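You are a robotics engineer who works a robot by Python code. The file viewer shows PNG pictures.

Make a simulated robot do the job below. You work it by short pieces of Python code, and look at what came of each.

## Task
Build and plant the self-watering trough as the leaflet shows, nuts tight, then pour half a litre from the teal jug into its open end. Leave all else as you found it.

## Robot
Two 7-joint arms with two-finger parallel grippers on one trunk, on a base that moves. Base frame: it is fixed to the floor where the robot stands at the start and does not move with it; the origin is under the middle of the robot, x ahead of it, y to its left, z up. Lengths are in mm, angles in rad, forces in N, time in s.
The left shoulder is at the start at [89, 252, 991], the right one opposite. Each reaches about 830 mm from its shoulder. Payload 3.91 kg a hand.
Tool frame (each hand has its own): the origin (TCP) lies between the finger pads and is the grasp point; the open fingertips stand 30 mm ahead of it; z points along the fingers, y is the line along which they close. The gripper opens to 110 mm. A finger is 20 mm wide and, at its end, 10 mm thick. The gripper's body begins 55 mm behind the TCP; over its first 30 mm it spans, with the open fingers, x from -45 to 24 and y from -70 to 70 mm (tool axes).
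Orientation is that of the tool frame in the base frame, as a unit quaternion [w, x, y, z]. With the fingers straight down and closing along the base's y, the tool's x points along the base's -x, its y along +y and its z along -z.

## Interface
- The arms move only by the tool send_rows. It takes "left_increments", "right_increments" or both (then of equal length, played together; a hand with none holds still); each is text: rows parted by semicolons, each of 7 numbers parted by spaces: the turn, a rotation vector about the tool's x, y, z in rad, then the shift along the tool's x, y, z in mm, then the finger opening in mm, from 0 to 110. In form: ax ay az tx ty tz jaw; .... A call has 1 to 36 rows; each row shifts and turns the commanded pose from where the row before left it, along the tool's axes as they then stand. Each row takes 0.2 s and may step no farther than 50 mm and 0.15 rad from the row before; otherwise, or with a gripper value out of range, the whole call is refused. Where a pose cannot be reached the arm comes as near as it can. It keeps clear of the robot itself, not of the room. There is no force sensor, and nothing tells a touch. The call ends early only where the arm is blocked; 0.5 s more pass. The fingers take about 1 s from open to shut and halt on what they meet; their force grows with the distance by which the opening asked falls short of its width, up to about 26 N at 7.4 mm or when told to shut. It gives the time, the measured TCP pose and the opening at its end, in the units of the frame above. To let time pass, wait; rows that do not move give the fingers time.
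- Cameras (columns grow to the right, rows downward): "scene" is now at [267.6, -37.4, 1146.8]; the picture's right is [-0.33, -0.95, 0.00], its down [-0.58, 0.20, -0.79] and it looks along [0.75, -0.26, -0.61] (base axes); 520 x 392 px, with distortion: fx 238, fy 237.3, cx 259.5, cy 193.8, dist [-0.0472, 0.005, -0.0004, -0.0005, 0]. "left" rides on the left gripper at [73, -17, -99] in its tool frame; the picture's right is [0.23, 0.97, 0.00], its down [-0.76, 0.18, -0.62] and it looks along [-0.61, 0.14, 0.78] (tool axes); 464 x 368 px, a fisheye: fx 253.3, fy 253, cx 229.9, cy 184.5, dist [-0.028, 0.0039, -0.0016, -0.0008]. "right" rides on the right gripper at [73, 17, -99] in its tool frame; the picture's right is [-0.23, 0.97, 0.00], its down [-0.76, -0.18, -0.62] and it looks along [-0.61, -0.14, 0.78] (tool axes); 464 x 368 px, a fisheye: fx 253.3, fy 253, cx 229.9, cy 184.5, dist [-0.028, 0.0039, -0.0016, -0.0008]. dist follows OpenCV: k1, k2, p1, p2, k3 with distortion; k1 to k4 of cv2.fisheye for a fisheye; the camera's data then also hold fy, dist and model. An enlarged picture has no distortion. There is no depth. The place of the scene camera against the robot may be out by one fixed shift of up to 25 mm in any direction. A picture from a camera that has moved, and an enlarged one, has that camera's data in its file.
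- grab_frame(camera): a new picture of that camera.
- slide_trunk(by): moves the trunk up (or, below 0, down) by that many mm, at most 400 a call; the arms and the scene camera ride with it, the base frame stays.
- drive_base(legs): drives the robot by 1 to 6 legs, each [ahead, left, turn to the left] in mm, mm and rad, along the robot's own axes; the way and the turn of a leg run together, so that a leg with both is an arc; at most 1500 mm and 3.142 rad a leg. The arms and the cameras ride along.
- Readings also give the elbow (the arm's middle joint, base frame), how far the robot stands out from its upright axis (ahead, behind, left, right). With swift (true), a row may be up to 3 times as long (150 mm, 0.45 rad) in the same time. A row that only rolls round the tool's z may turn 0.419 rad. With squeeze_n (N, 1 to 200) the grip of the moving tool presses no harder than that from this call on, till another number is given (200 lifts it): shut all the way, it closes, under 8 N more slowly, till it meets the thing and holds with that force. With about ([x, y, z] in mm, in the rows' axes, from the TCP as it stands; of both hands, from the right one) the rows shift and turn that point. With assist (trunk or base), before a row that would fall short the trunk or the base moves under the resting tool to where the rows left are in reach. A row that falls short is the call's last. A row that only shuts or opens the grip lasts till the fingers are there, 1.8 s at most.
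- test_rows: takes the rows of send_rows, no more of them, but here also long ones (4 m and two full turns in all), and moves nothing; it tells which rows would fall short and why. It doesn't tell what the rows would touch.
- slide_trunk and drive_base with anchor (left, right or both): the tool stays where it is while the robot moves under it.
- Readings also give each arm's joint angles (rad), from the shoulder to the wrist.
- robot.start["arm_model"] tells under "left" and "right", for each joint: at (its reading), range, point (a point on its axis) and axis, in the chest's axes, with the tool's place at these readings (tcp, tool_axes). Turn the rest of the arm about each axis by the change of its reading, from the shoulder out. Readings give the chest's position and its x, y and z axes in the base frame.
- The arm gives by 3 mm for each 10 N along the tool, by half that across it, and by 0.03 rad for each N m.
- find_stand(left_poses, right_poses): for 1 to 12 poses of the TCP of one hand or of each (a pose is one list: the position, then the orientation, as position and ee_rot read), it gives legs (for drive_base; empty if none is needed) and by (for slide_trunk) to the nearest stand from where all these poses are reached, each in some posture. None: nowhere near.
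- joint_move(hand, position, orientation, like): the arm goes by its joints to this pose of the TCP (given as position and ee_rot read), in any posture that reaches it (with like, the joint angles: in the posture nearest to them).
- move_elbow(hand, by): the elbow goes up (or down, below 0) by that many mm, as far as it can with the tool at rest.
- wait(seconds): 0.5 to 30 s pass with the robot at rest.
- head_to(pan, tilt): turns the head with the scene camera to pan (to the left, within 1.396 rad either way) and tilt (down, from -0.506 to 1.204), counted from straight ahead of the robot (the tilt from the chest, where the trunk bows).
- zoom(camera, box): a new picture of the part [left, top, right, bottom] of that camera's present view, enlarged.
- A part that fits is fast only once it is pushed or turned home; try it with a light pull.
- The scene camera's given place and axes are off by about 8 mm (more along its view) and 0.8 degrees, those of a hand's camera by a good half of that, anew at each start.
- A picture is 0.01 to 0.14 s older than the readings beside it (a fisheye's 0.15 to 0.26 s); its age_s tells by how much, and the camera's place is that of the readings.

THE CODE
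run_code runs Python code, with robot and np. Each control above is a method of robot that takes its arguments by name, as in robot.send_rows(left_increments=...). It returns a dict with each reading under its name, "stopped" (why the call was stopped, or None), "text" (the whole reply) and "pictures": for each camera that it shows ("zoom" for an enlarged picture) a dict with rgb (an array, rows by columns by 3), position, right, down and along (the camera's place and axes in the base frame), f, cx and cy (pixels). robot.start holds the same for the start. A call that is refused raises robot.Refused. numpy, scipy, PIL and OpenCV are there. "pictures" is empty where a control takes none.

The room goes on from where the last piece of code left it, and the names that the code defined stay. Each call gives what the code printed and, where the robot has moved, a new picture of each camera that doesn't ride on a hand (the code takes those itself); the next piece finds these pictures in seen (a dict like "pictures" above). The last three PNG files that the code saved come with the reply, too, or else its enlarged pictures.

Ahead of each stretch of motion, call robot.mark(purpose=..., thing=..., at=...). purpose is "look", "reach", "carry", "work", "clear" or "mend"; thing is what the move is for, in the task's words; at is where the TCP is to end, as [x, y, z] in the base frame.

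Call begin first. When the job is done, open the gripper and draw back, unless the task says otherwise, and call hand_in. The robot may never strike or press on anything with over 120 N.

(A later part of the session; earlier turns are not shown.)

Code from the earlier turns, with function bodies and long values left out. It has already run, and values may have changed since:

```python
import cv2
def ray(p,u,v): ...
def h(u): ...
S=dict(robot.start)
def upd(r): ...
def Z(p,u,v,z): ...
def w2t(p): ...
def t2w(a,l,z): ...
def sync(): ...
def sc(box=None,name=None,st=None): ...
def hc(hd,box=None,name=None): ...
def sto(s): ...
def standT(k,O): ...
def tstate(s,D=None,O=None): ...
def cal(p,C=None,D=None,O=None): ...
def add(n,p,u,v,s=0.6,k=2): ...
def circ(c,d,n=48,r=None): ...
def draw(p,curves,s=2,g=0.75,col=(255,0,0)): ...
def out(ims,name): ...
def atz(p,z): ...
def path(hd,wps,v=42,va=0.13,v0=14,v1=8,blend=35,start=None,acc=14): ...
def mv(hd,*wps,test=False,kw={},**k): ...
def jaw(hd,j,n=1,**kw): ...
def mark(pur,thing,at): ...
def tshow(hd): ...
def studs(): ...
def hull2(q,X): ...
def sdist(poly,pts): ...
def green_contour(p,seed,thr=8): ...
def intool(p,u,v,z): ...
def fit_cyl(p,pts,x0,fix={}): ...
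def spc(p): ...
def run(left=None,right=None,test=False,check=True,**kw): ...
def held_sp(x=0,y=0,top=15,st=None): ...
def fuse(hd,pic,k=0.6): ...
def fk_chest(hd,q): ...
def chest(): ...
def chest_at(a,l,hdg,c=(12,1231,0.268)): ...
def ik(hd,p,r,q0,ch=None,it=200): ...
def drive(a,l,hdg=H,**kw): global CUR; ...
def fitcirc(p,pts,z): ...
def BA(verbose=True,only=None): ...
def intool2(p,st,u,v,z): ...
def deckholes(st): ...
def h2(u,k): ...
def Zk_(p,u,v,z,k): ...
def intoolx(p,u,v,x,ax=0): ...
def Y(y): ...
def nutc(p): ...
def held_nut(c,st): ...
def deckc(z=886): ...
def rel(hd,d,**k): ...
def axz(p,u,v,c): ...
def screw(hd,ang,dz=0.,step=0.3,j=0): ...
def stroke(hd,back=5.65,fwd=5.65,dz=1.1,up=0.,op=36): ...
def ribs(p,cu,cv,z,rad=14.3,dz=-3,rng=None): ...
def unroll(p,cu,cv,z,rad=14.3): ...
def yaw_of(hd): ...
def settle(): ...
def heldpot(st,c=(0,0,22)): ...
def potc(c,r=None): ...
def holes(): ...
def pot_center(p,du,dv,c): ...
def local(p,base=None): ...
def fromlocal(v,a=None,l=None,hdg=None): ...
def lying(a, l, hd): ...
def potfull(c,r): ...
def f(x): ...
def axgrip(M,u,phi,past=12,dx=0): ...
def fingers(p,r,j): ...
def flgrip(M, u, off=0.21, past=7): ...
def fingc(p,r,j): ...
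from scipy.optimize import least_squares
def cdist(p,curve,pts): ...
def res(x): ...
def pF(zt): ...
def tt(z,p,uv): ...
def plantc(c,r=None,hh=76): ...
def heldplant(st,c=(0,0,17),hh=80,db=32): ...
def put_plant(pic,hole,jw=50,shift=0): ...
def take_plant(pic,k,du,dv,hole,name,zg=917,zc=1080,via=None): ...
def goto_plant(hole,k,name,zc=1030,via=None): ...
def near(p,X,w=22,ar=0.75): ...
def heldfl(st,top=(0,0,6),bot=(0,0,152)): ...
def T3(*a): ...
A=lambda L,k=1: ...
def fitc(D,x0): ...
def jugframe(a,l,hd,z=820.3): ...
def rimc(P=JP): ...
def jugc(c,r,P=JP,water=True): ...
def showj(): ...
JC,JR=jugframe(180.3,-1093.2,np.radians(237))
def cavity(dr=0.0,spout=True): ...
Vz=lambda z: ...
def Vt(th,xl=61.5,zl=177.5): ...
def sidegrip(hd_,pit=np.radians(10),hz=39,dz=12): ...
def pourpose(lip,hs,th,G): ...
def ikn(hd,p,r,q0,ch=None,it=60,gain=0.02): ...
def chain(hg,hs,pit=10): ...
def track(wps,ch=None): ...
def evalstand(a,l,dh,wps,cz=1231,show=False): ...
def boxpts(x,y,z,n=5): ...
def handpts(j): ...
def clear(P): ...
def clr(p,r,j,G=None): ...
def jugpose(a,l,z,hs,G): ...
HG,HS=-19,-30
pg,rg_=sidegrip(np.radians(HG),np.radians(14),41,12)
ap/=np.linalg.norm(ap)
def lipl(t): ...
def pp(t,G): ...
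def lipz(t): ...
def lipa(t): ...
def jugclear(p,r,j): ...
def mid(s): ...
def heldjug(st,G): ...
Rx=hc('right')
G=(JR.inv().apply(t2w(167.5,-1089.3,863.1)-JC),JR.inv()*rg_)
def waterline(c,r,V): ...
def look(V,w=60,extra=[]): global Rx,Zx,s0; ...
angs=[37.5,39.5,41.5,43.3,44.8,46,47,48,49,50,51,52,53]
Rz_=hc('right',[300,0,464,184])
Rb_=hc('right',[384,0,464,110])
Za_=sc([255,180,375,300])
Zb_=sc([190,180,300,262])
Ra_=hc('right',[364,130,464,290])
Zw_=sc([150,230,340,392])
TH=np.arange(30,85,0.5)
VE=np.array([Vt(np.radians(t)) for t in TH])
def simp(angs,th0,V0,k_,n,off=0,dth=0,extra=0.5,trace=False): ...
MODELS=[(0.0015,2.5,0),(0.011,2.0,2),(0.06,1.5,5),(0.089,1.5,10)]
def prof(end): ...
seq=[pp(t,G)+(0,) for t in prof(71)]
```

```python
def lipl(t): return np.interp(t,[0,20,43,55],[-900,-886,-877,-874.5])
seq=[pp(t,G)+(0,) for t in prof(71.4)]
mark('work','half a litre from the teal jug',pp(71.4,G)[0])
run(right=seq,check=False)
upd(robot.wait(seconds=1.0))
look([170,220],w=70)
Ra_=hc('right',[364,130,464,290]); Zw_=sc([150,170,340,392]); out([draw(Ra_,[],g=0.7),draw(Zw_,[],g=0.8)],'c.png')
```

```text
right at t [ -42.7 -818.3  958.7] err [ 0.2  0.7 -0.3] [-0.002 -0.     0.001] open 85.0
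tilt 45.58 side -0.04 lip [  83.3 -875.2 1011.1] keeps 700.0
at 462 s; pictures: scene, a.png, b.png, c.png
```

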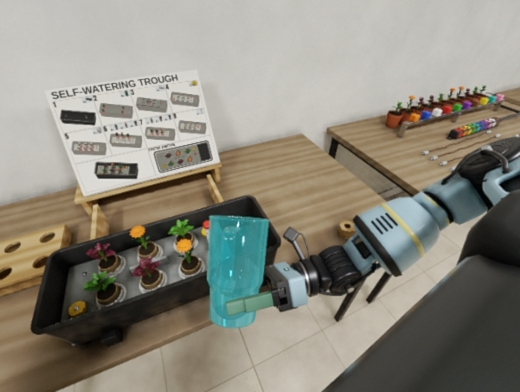

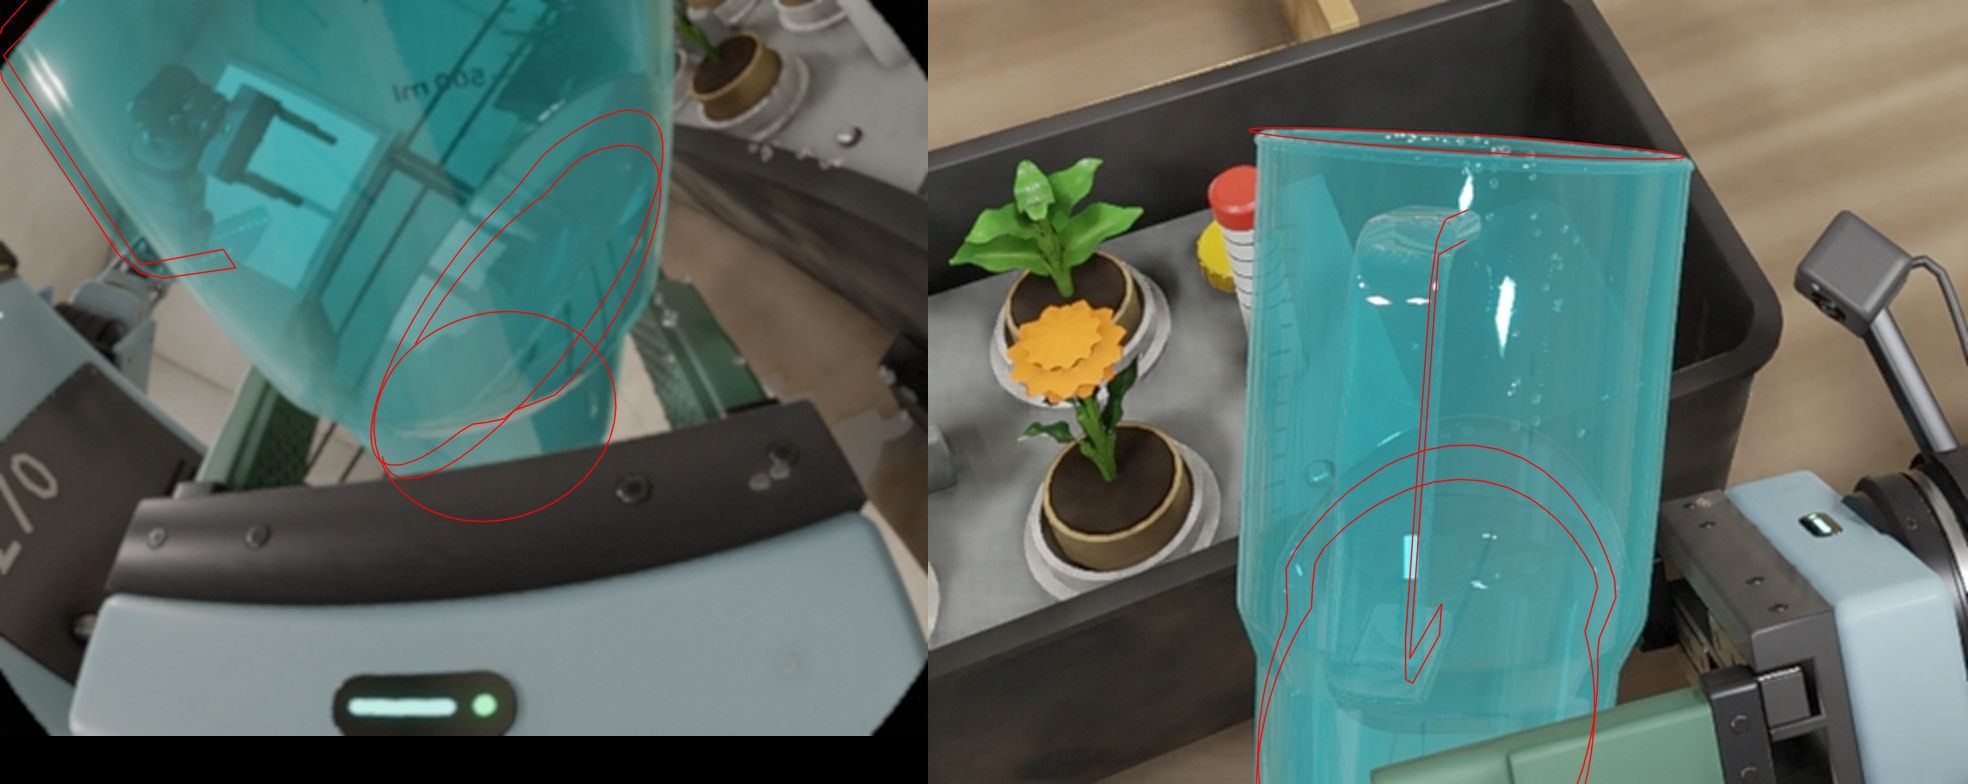

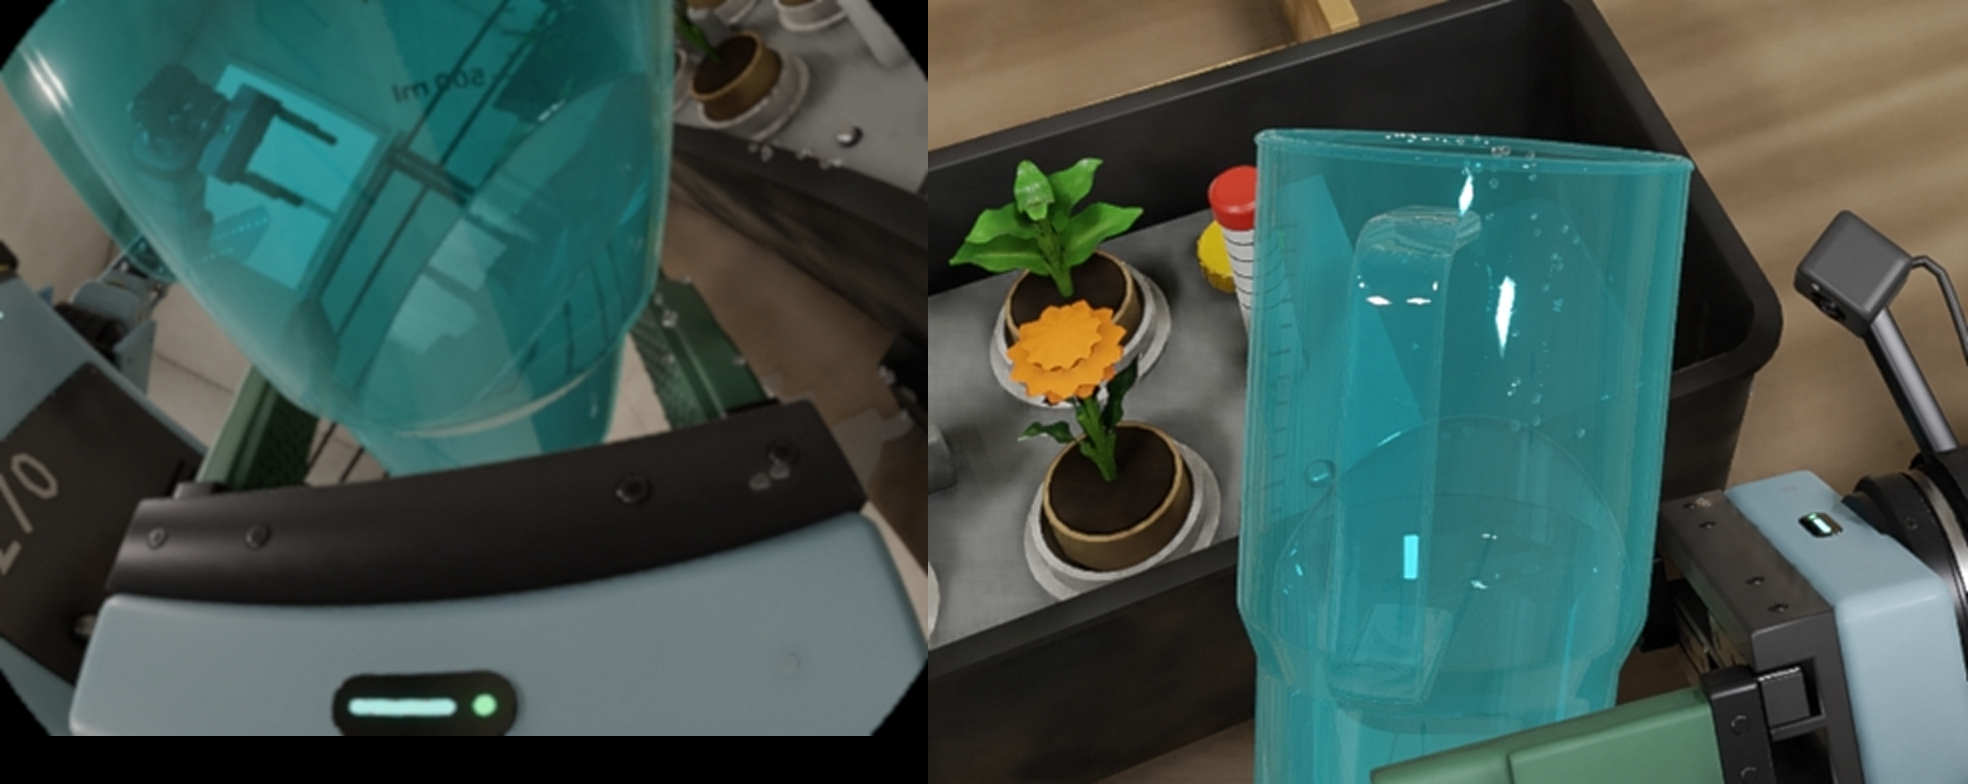

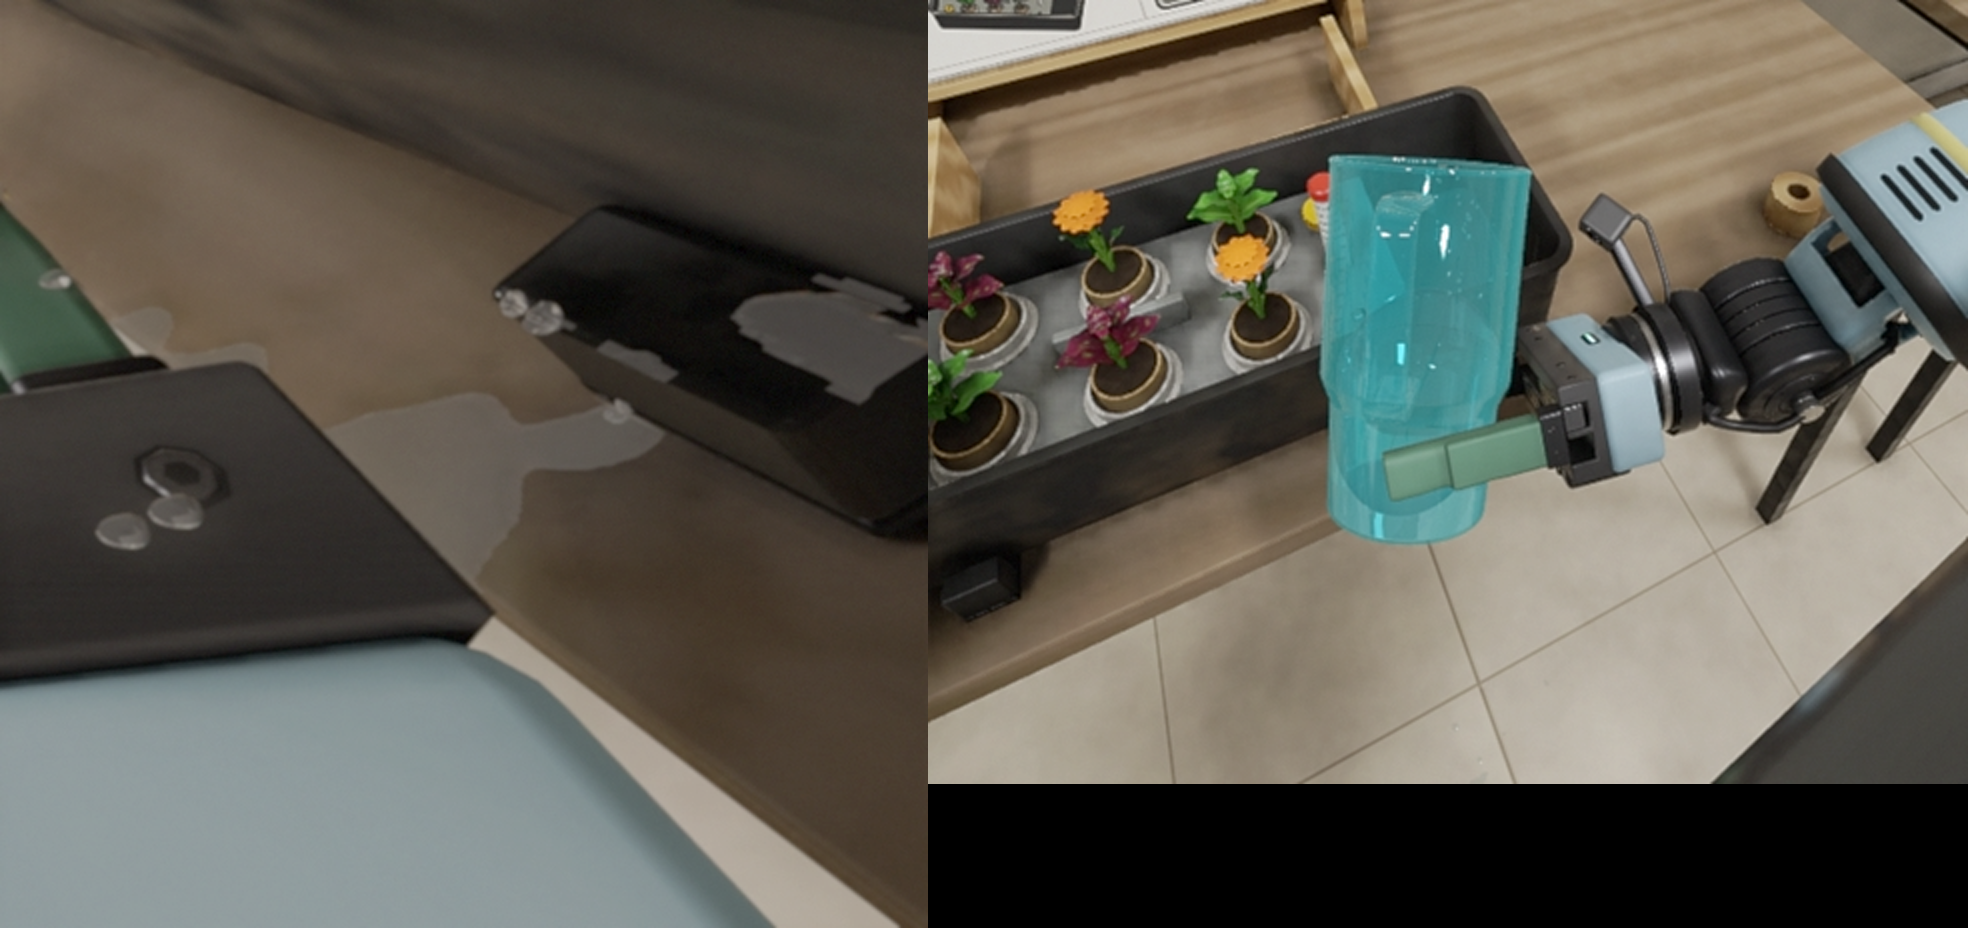

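```python
Rx=hc('right'); s0=sc(); c,r=heldjug(Rx['state'],G); Zx=sc(near(s0,c+r.apply([0,0,55]),55)); Rc=hc('right',[170,10,350,250])
cs=[waterline(c,r,v) for v in(240,290)]+[x for i,x in enumerate(jugc(c,r,water=False)) if i in(0,)]
def enh(p,s=2):
    im=p['rgb'].astype(np.float32); im=cv2.GaussianBlur(im,(0,0),0.8); g=im.mean(2); lo=cv2.GaussianBlur(g,(0,0),25)
    o=np.clip(128+(g-lo)*7,0,255).astype(np.uint8); q=dict(p); q['rgb']=np.dstack([o]*3); return q
out([draw(Rc,cs),draw(Zx,cs)],'a.png'); out([draw(enh(Rc),[],g=1),draw(enh(Zx),[],g=1)],'b.png')
```

```text
at 462 s; pictures: a.png, b.png
```

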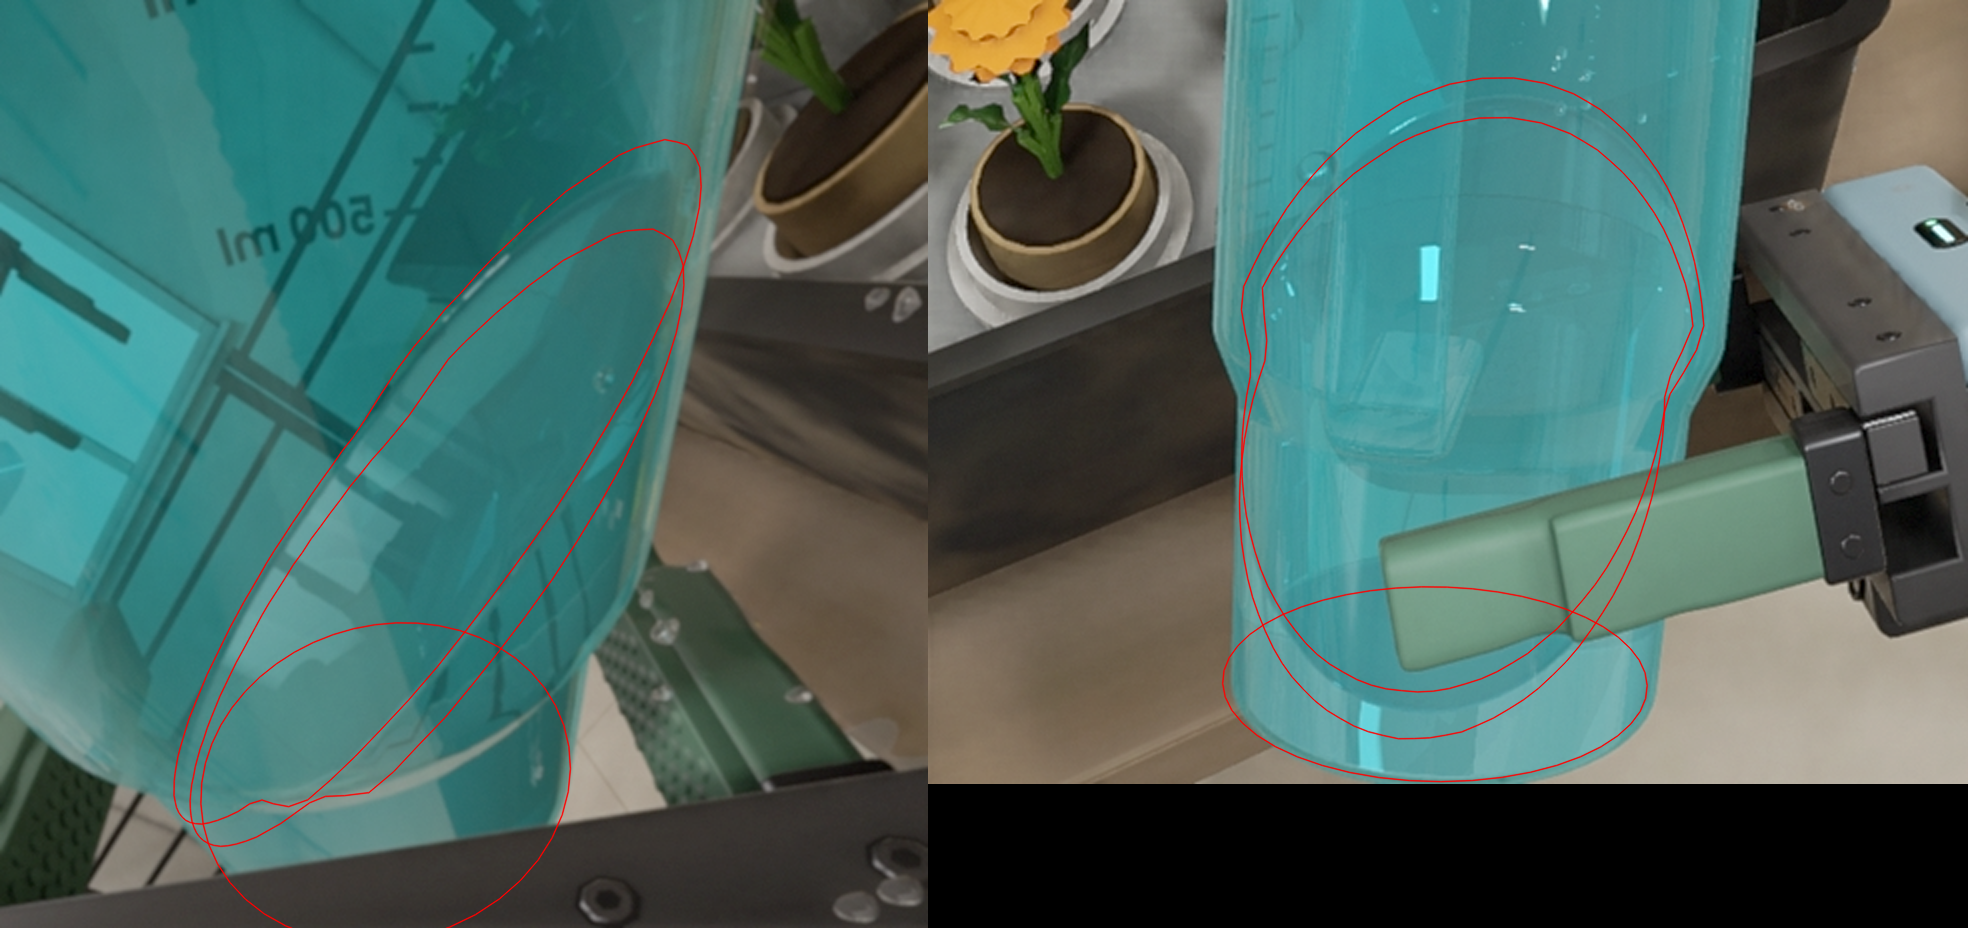

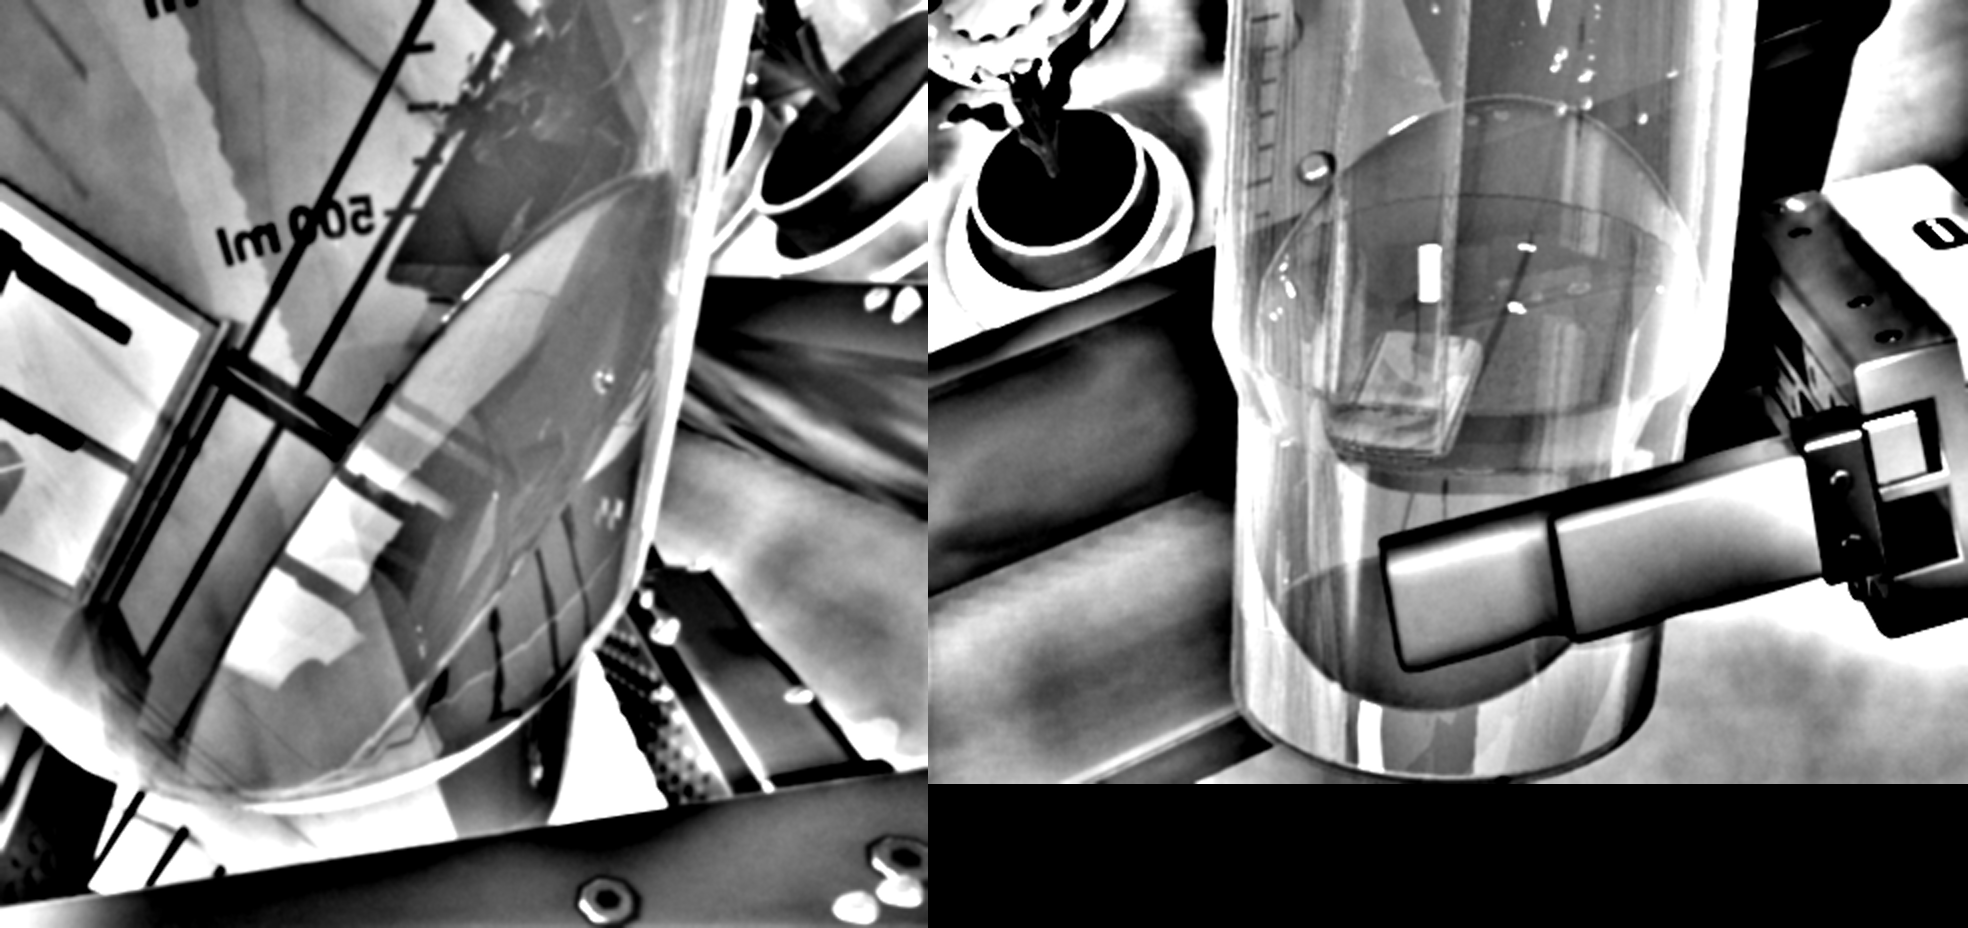

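```python
def onwall(p,u_,v_,c,r):
    o,d=ray(cal(p),h(u_),h(v_)); o=r.inv().apply(o-c); d=r.inv().apply(d); ts=np.arange(60,260,0.1); P=o+ts[:,None]*d/np.linalg.norm(d)
    f=np.hypot(P[:,0],P[:,1])-np.interp(P[:,2],[0,56,66,177.5],[40.5,42,49.3,53.2]); i=np.where((f[:-1]<0)&(f[1:]>=0))[0][-1]; return P[i]
for v,(u_,v_) in((500,(400,212)),(550,(428,160)),(600,(424,106)),(650,(420,48))):
    P=onwall(Rc,u_,v_,c,r); print(v,P.round(1),round(Vz(P[2])))
def sim2(angs,th0,V0,m,dth=-0.2,extra=0.5,trace=False):
    k_,n,o0,o1=m; dt=0.02; tt=np.arange(0,0.2*len(angs)+extra,dt); th=np.interp(tt-0.25,np.arange(len(angs)+1)*0.2,[th0]+list(angs))+dth
    ve=np.interp(th,TH,VE)+o0+(o1-o0)*np.clip((th-55)/16,0,1.3); V=V0; tr=[]
    for x in ve:
        q=k_*max(0,V-x)**n; V-=q*dt; tr.append((V,q))
    return np.array(tr) if trace else V
fam=[]
for n in(1.25,1.5,2,2.5):
    for w0 in(8,25):
        def f(x):
            m=(np.exp(x[0])/60**n,n,x[1],x[2]); tr=sim2(angs,36,695,m,-0.3,13.5,True)[:,0]
            return [(tr[int(3.05/.02)]-640)/w0,(tr[int(7.9/.02)]-597)/5,(tr[-1]-587)/4,(sim2(prof(71.4),42,587,m)-270)/5]
        s_=least_squares(f,[3.3,0,40],diff_step=1e-3,x_scale=[1,20,20]); x=s_.x; fam.append((np.exp(x[0])/60**n,n,x[1],x[2])); print(n,np.exp(x[0]).round(1),x[1:].round(),s_.fun.round(1))
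def f(x): return [sim2(prof(71.4),42,587,(np.exp(x[0])/60**1.5,1.5,5,5))-270]
fam.append((np.exp(least_squares(f,[2.5],diff_step=1e-3).x[0])/60**1.5,1.5,5,5)); print(fam[-1])
def prof2(end,dw=2):
    a=[49,55,61,66,69.3]; a+=list(np.linspace(70.6,end,6)); return a+[end]*dw+[end-3,end-9,end-15,end-21,end-26,45.4]
for end in(73.5,74.2,75):
    for dw in(1,3,5): print(end,dw,[round(sim2(prof2(end,dw),45.4,270,m)) for m in fam],[round(sim2(prof2(end,dw),45.4,270,m,trace=True)[:,1].max()) for m in fam[-3:]])
```

```text
500 [12.1 48.6 88.5] 491
550 [17.6 47.1 95.3] 543
600 [ 17.8  47.3 101.9] 592
650 [ 18.1  47.4 108.3] 642
1.25 59.0 [15. 96.] [ 0.3 -1.   0.7 -0. ]
1.25 31.5 [12. 61.] [ 0.7 -0.3  0.1 -0. ]
1.5 57.8 [13. 93.] [ 0.3 -0.8  0.5 -0. ]
1.5 35.3 [10. 74.] [ 0.6 -0.3  0.2 -0. ]
2 51.9 [ 9. 88.] [ 0.2 -0.5  0.3 -0. ]
2 37.6 [ 6. 79.] [ 0.3 -0.2  0.1 -0. ]
2.5 41.7 [ 3. 81.] [ 0.1 -0.3  0.2 -0. ]
2.5 33.9 [ 1. 76.] [ 0.2 -0.1  0.1 -0. ]
(np.float64(0.03177449731415584), 1.5, 5, 5)
73.5 1 [241, 228, 242, 235, 243, 241, 243, 242, 215] [31, 31, 41]
73.5 3 [233, 218, 234, 227, 236, 233, 236, 235, 203] [31, 31, 41]
73.5 5 [228, 210, 229, 221, 231, 228, 231, 230, 193] [31, 31, 41]
74.2 1 [235, 223, 236, 230, 237, 235, 237, 236, 210] [38, 38, 46]
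74.2 3 [227, 212, 228, 221, 228, 226, 229, 228, 197] [38, 38, 46]
74.2 5 [221, 203, 222, 213, 223, 220, 223, 222, 185] [38, 38, 46]
75 1 [229, 217, 230, 224, 230, 228, 230, 229, 204] [47, 46, 52]
75 3 [219, 205, 220, 213, 220, 218, 221, 220, 189] [47, 46, 52]
75 5 [213, 196, 214, 205, 214, 212, 215, 213, 177] [47, 46, 52]
at 462 s; pictures: none, as the robot has not moved
```

```python
def pp2(t):
    a=np.interp(t,[45.4,50,56,62,67,76],[83,88,108,132,146,148]); z=np.interp(t,[45.4,50,56,62,67,76],[1011,1022,1028,1023,1016,1004]); l=np.interp(t,[45.4,62],[-876,-881])
    return pourpose(t2w(a,l,z),np.radians(HS),np.radians(t),G)[:2]
END=75.5
A2=[47,49.5,52.5,56,59.5,63,66.3,69.3]+list(np.linspace(70.9,END,6))+[END]*4+[END-3,END-8,END-13,END-18,END-23,END-27,45.4]
seq2=[pp2(t)+(0,) for t in A2]
for t,w in zip(A2,seq2): print(round(t,1),w2t(w[0]).round(),clr(w[0],w[1],85,G))
print([round(sim2(A2,45.4,270,m)) for m in fam]); run(right=seq2,test=True)
```

```text
47 [ -42. -818.  966.] ([('near', 16), ('right', 26)], [('near', 24), ('flower', 47)])
49.5 [ -41. -818.  978.] ([('near', 17), ('right', 27)], [('near', 32), ('flower', 49)])
52.5 [ -34. -818.  990.] ([('near', 17), ('right', 26)], [('near', 37), ('flower', 47)])
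56 [ -24. -818. 1002.] ([('near', 18), ('right', 27)], [('near', 44), ('flower', 44)])
59.5 [ -11. -818. 1008.] ([('near', 15), ('right', 26)], [('flower', 38), ('near', 43)])
63 [   1. -819. 1013.] ([('near', 12), ('right', 26)], [('flower', 33), ('float', 37)])
66.3 [  10. -819. 1017.] ([('near', 10), ('right', 27)], [('flower', 31), ('float', 31)])
69.3 [  13. -819. 1021.] ([('near', 11), ('right', 29)], [('float', 30), ('flower', 31)])
70.9 [  13. -819. 1023.] ([('near', 12), ('right', 30)], [('float', 29), ('flower', 32)])
71.8 [  14. -819. 1024.] ([('near', 13), ('right', 30)], [('float', 29), ('flower', 32)])
72.7 [  14. -819. 1025.] ([('near', 13), ('flower', 30)], [('float', 29), ('flower', 33)])
73.7 [  15. -819. 1026.] ([('near', 14), ('flower', 30)], [('float', 28), ('flower', 33)])
74.6 [  15. -819. 1027.] ([('near', 15), ('flower', 30)], [('float', 28), ('flower', 34)])
75.5 [  16. -820. 1028.] ([('near', 15), ('flower', 30)], [('float', 28), ('flower', 34)])
75.5 [  16. -820. 1028.] ([('near', 15), ('flower', 30)], [('float', 28), ('flower', 34)])
75.5 [  16. -820. 1028.] ([('near', 15), ('flower', 30)], [('float', 28), ('flower', 34)])
75.5 [  16. -820. 1028.] ([('near', 15), ('flower', 30)], [('float', 28), ('flower', 34)])
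75.5 [  16. -820. 1028.] ([('near', 15), ('flower', 30)], [('float', 28), ('flower', 34)])
72.5 [  14. -819. 1025.] ([('near', 13), ('flower', 30)], [('float', 29), ('flower', 33)])
67.5 [  12. -819. 1019.] ([('near', 10), ('right', 28)], [('float', 30), ('flower', 31)])
62.5 [  -0. -819. 1013.] ([('near', 12), ('right', 25)], [('flower', 34), ('float', 38)])
57.5 [ -18. -818. 1004.] ([('near', 17), ('right', 26)], [('flower', 42), ('near', 44)])
52.5 [ -34. -818.  990.] ([('near', 17), ('right', 26)], [('near', 37), ('flower', 47)])
48.5 [ -41. -818.  974.] ([('near', 16), ('right', 26)], [('near', 29), ('flower', 48)])
45.4 [ -43. -818.  959.] ([('near', 15), ('right', 25)], [('near', 20), ('flower', 46)])
[211, 195, 211, 204, 212, 209, 212, 211, 177]
25 rows: every row is in reach
at 462 s; pictures: scene
```

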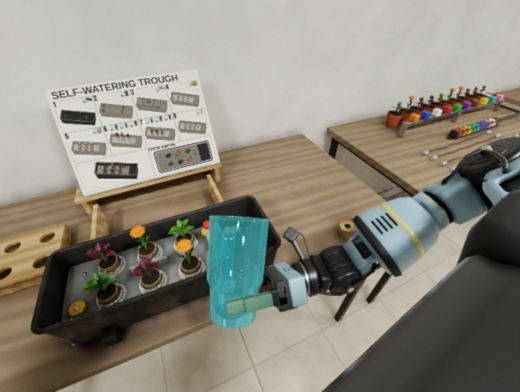

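```python
END=76.0
A2=[47,49.5,52.5,56,59.5,63,66.3,69.3]+list(np.linspace(71,END,6))+[END]*4+[END-3,END-8,END-13,END-18,END-23,END-27,45.4]
seq2=[(pp2(t)[0]+[0,0,3],pp2(t)[1],0) for t in A2]
mark('work','half a litre from the teal jug',pp2(END)[0])
run(right=seq2,check=False)
upd(robot.wait(seconds=1.5))
Rx=hc('right'); s0=sc(); c,r=heldjug(Rx['state'],G); Zx=sc(near(s0,c+r.apply([0,0,55]),55)); Rc=hc('right',[170,10,350,250])
cs=[waterline(c,r,v) for v in(165,215)]
out([draw(Rc,cs),draw(Zx,cs)],'a.png'); out([draw(enh(Rc),[],g=1),draw(enh(Zx),[],g=1)],'b.png')
Ra_=hc('right',[364,130,464,290]); Zw_=sc([150,170,340,392]); out([draw(Ra_,[],g=0.7),draw(Zw_,[],g=0.8)],'c.png')
```

```text
right at t [ -41.7 -818.6  961.7] err [0.8 0.  0.1] [ 0.002 -0.002  0.003] open 84.5
at 469 s; pictures: scene, a.png, b.png, c.png
```

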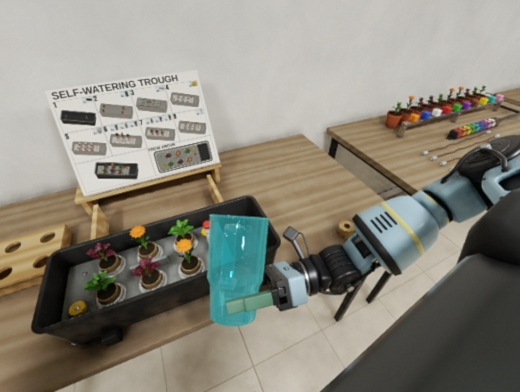

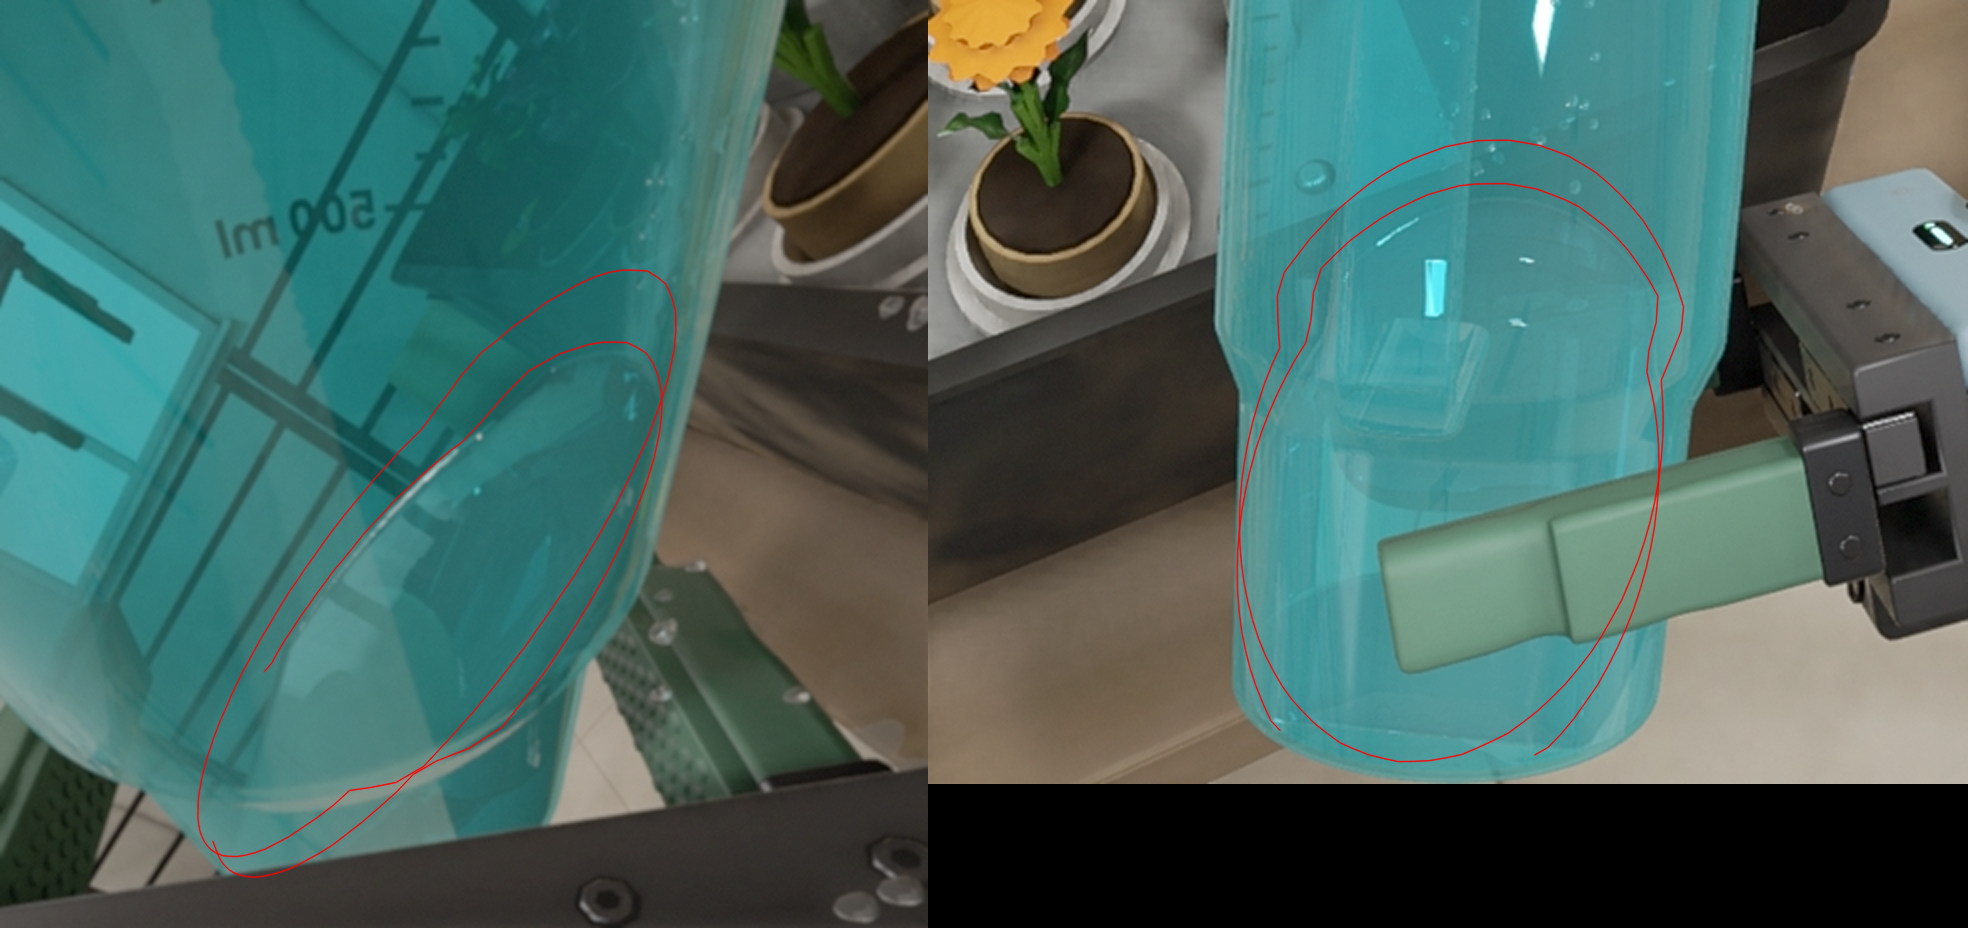

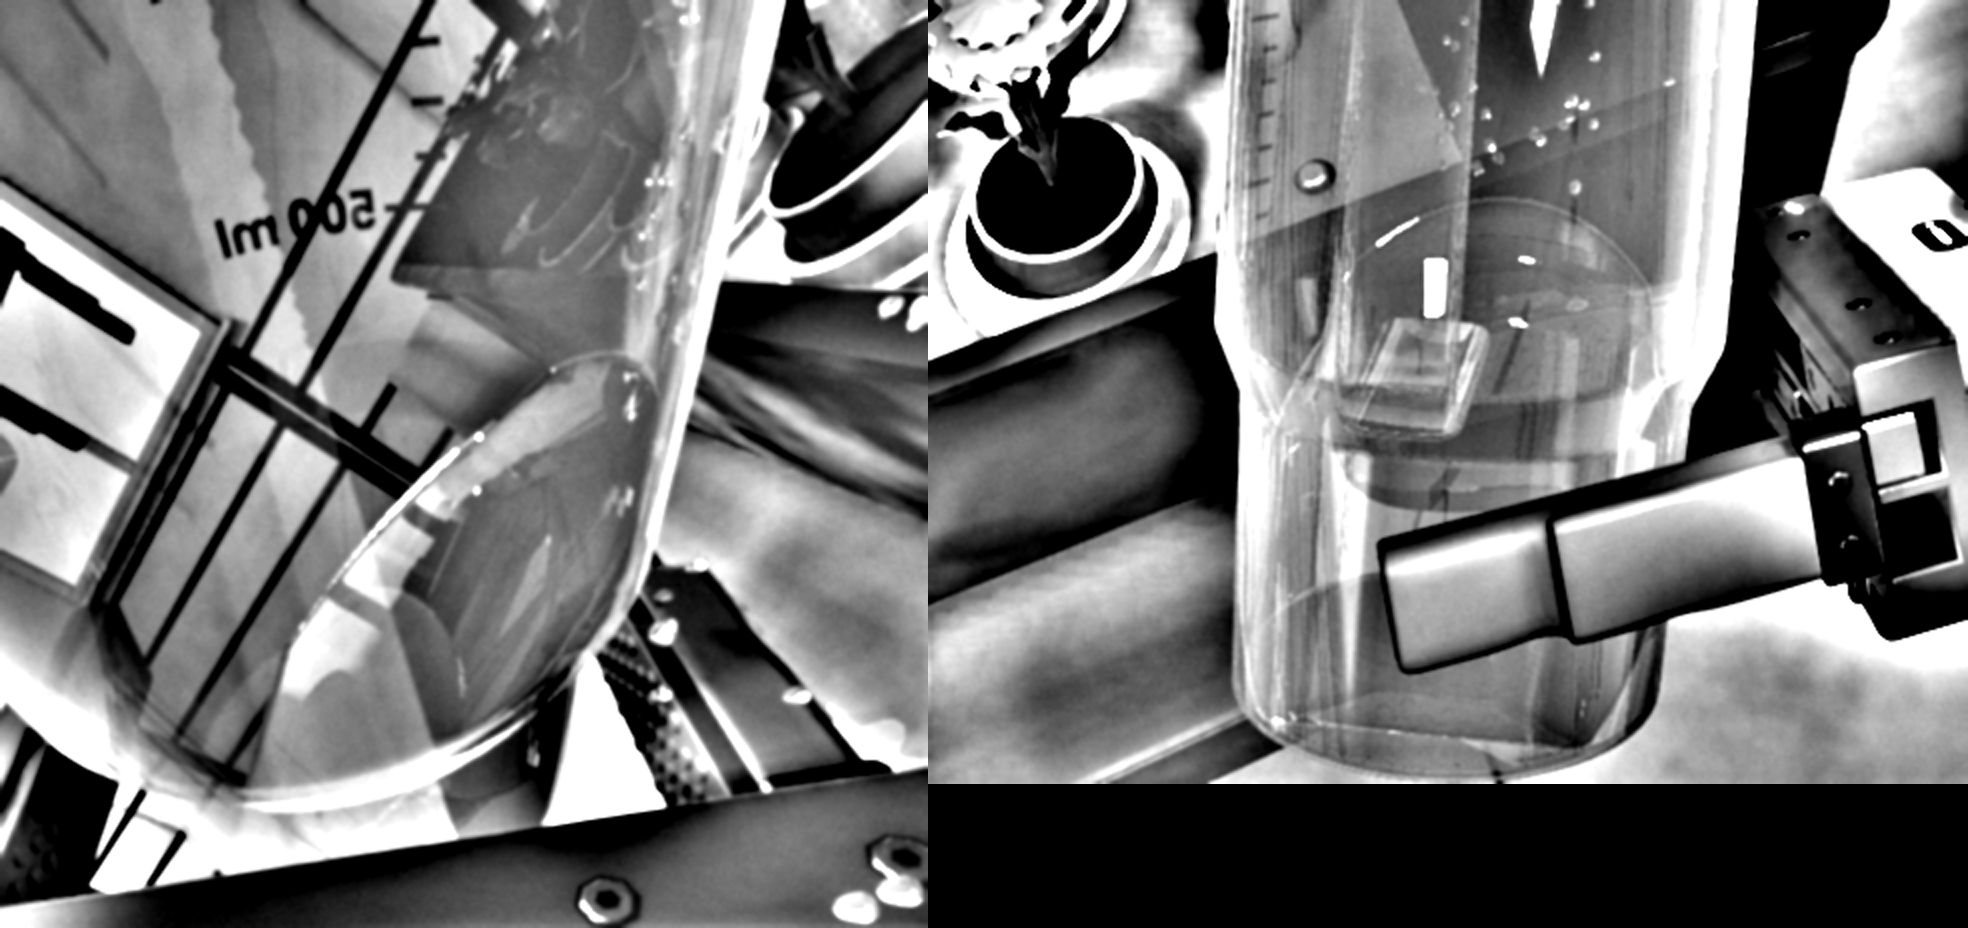

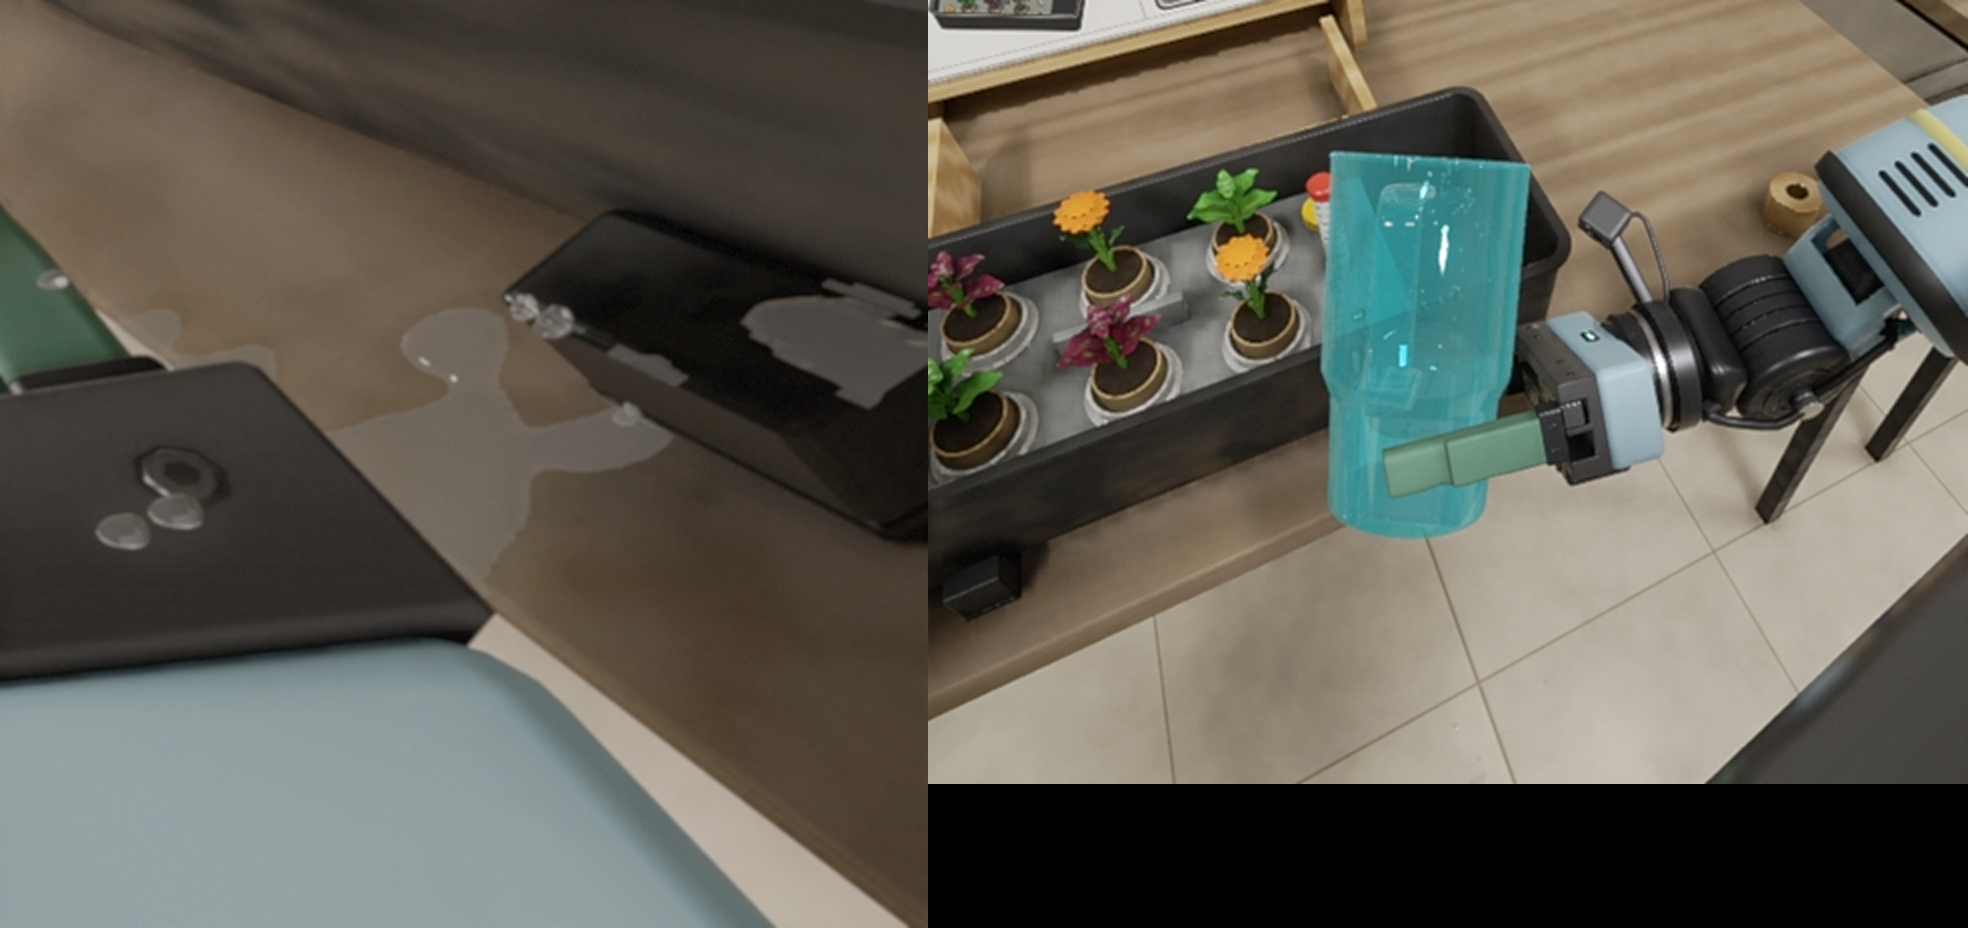

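```python
fuse('right',Rx,k=0.5)
pg2=JC+JR.apply(G[0]); mark('carry','teal jug',pg2)
back=[pp(t,G) for t in(34,20,4)]+[jugpose(-42,-1000,885,-70,G),jugpose(70,-1075,885,-110,G),(pg2+[0,0,48]-ap*10,rg_),(pg2+[0,0,10],rg_)]
seq=path('right',back,v=32,va=0.11,v0=8,v1=5,acc=6,blend=35); print(len(seq),min(min(c_[0][1] for c_ in clr(w[0],w[1],85,G)) for w in seq[:-2]))
run(right=seq)
upd(robot.wait(seconds=1.0))
Rx=hc('right'); s0=sc(); c,r=heldjug(Rx['state'],G); Zx=sc(near(s0,c+[-10,0,95],55,0.9)); Rc=hc('right',[170,10,350,250])
cs=jugc(c,r,water=False)
out([draw(Rx,cs),draw(Zx,cs)],'a.png'); print(w2t(c))
```

```text
28 14
right at t [  166.  -1089.4   875. ] err [-1.4 -0.5  1.9] [-0.002 -0.001 -0.004] open 84.5
[  178.676 -1094.06    832.049]
at 476 s; pictures: scene, a.png
```

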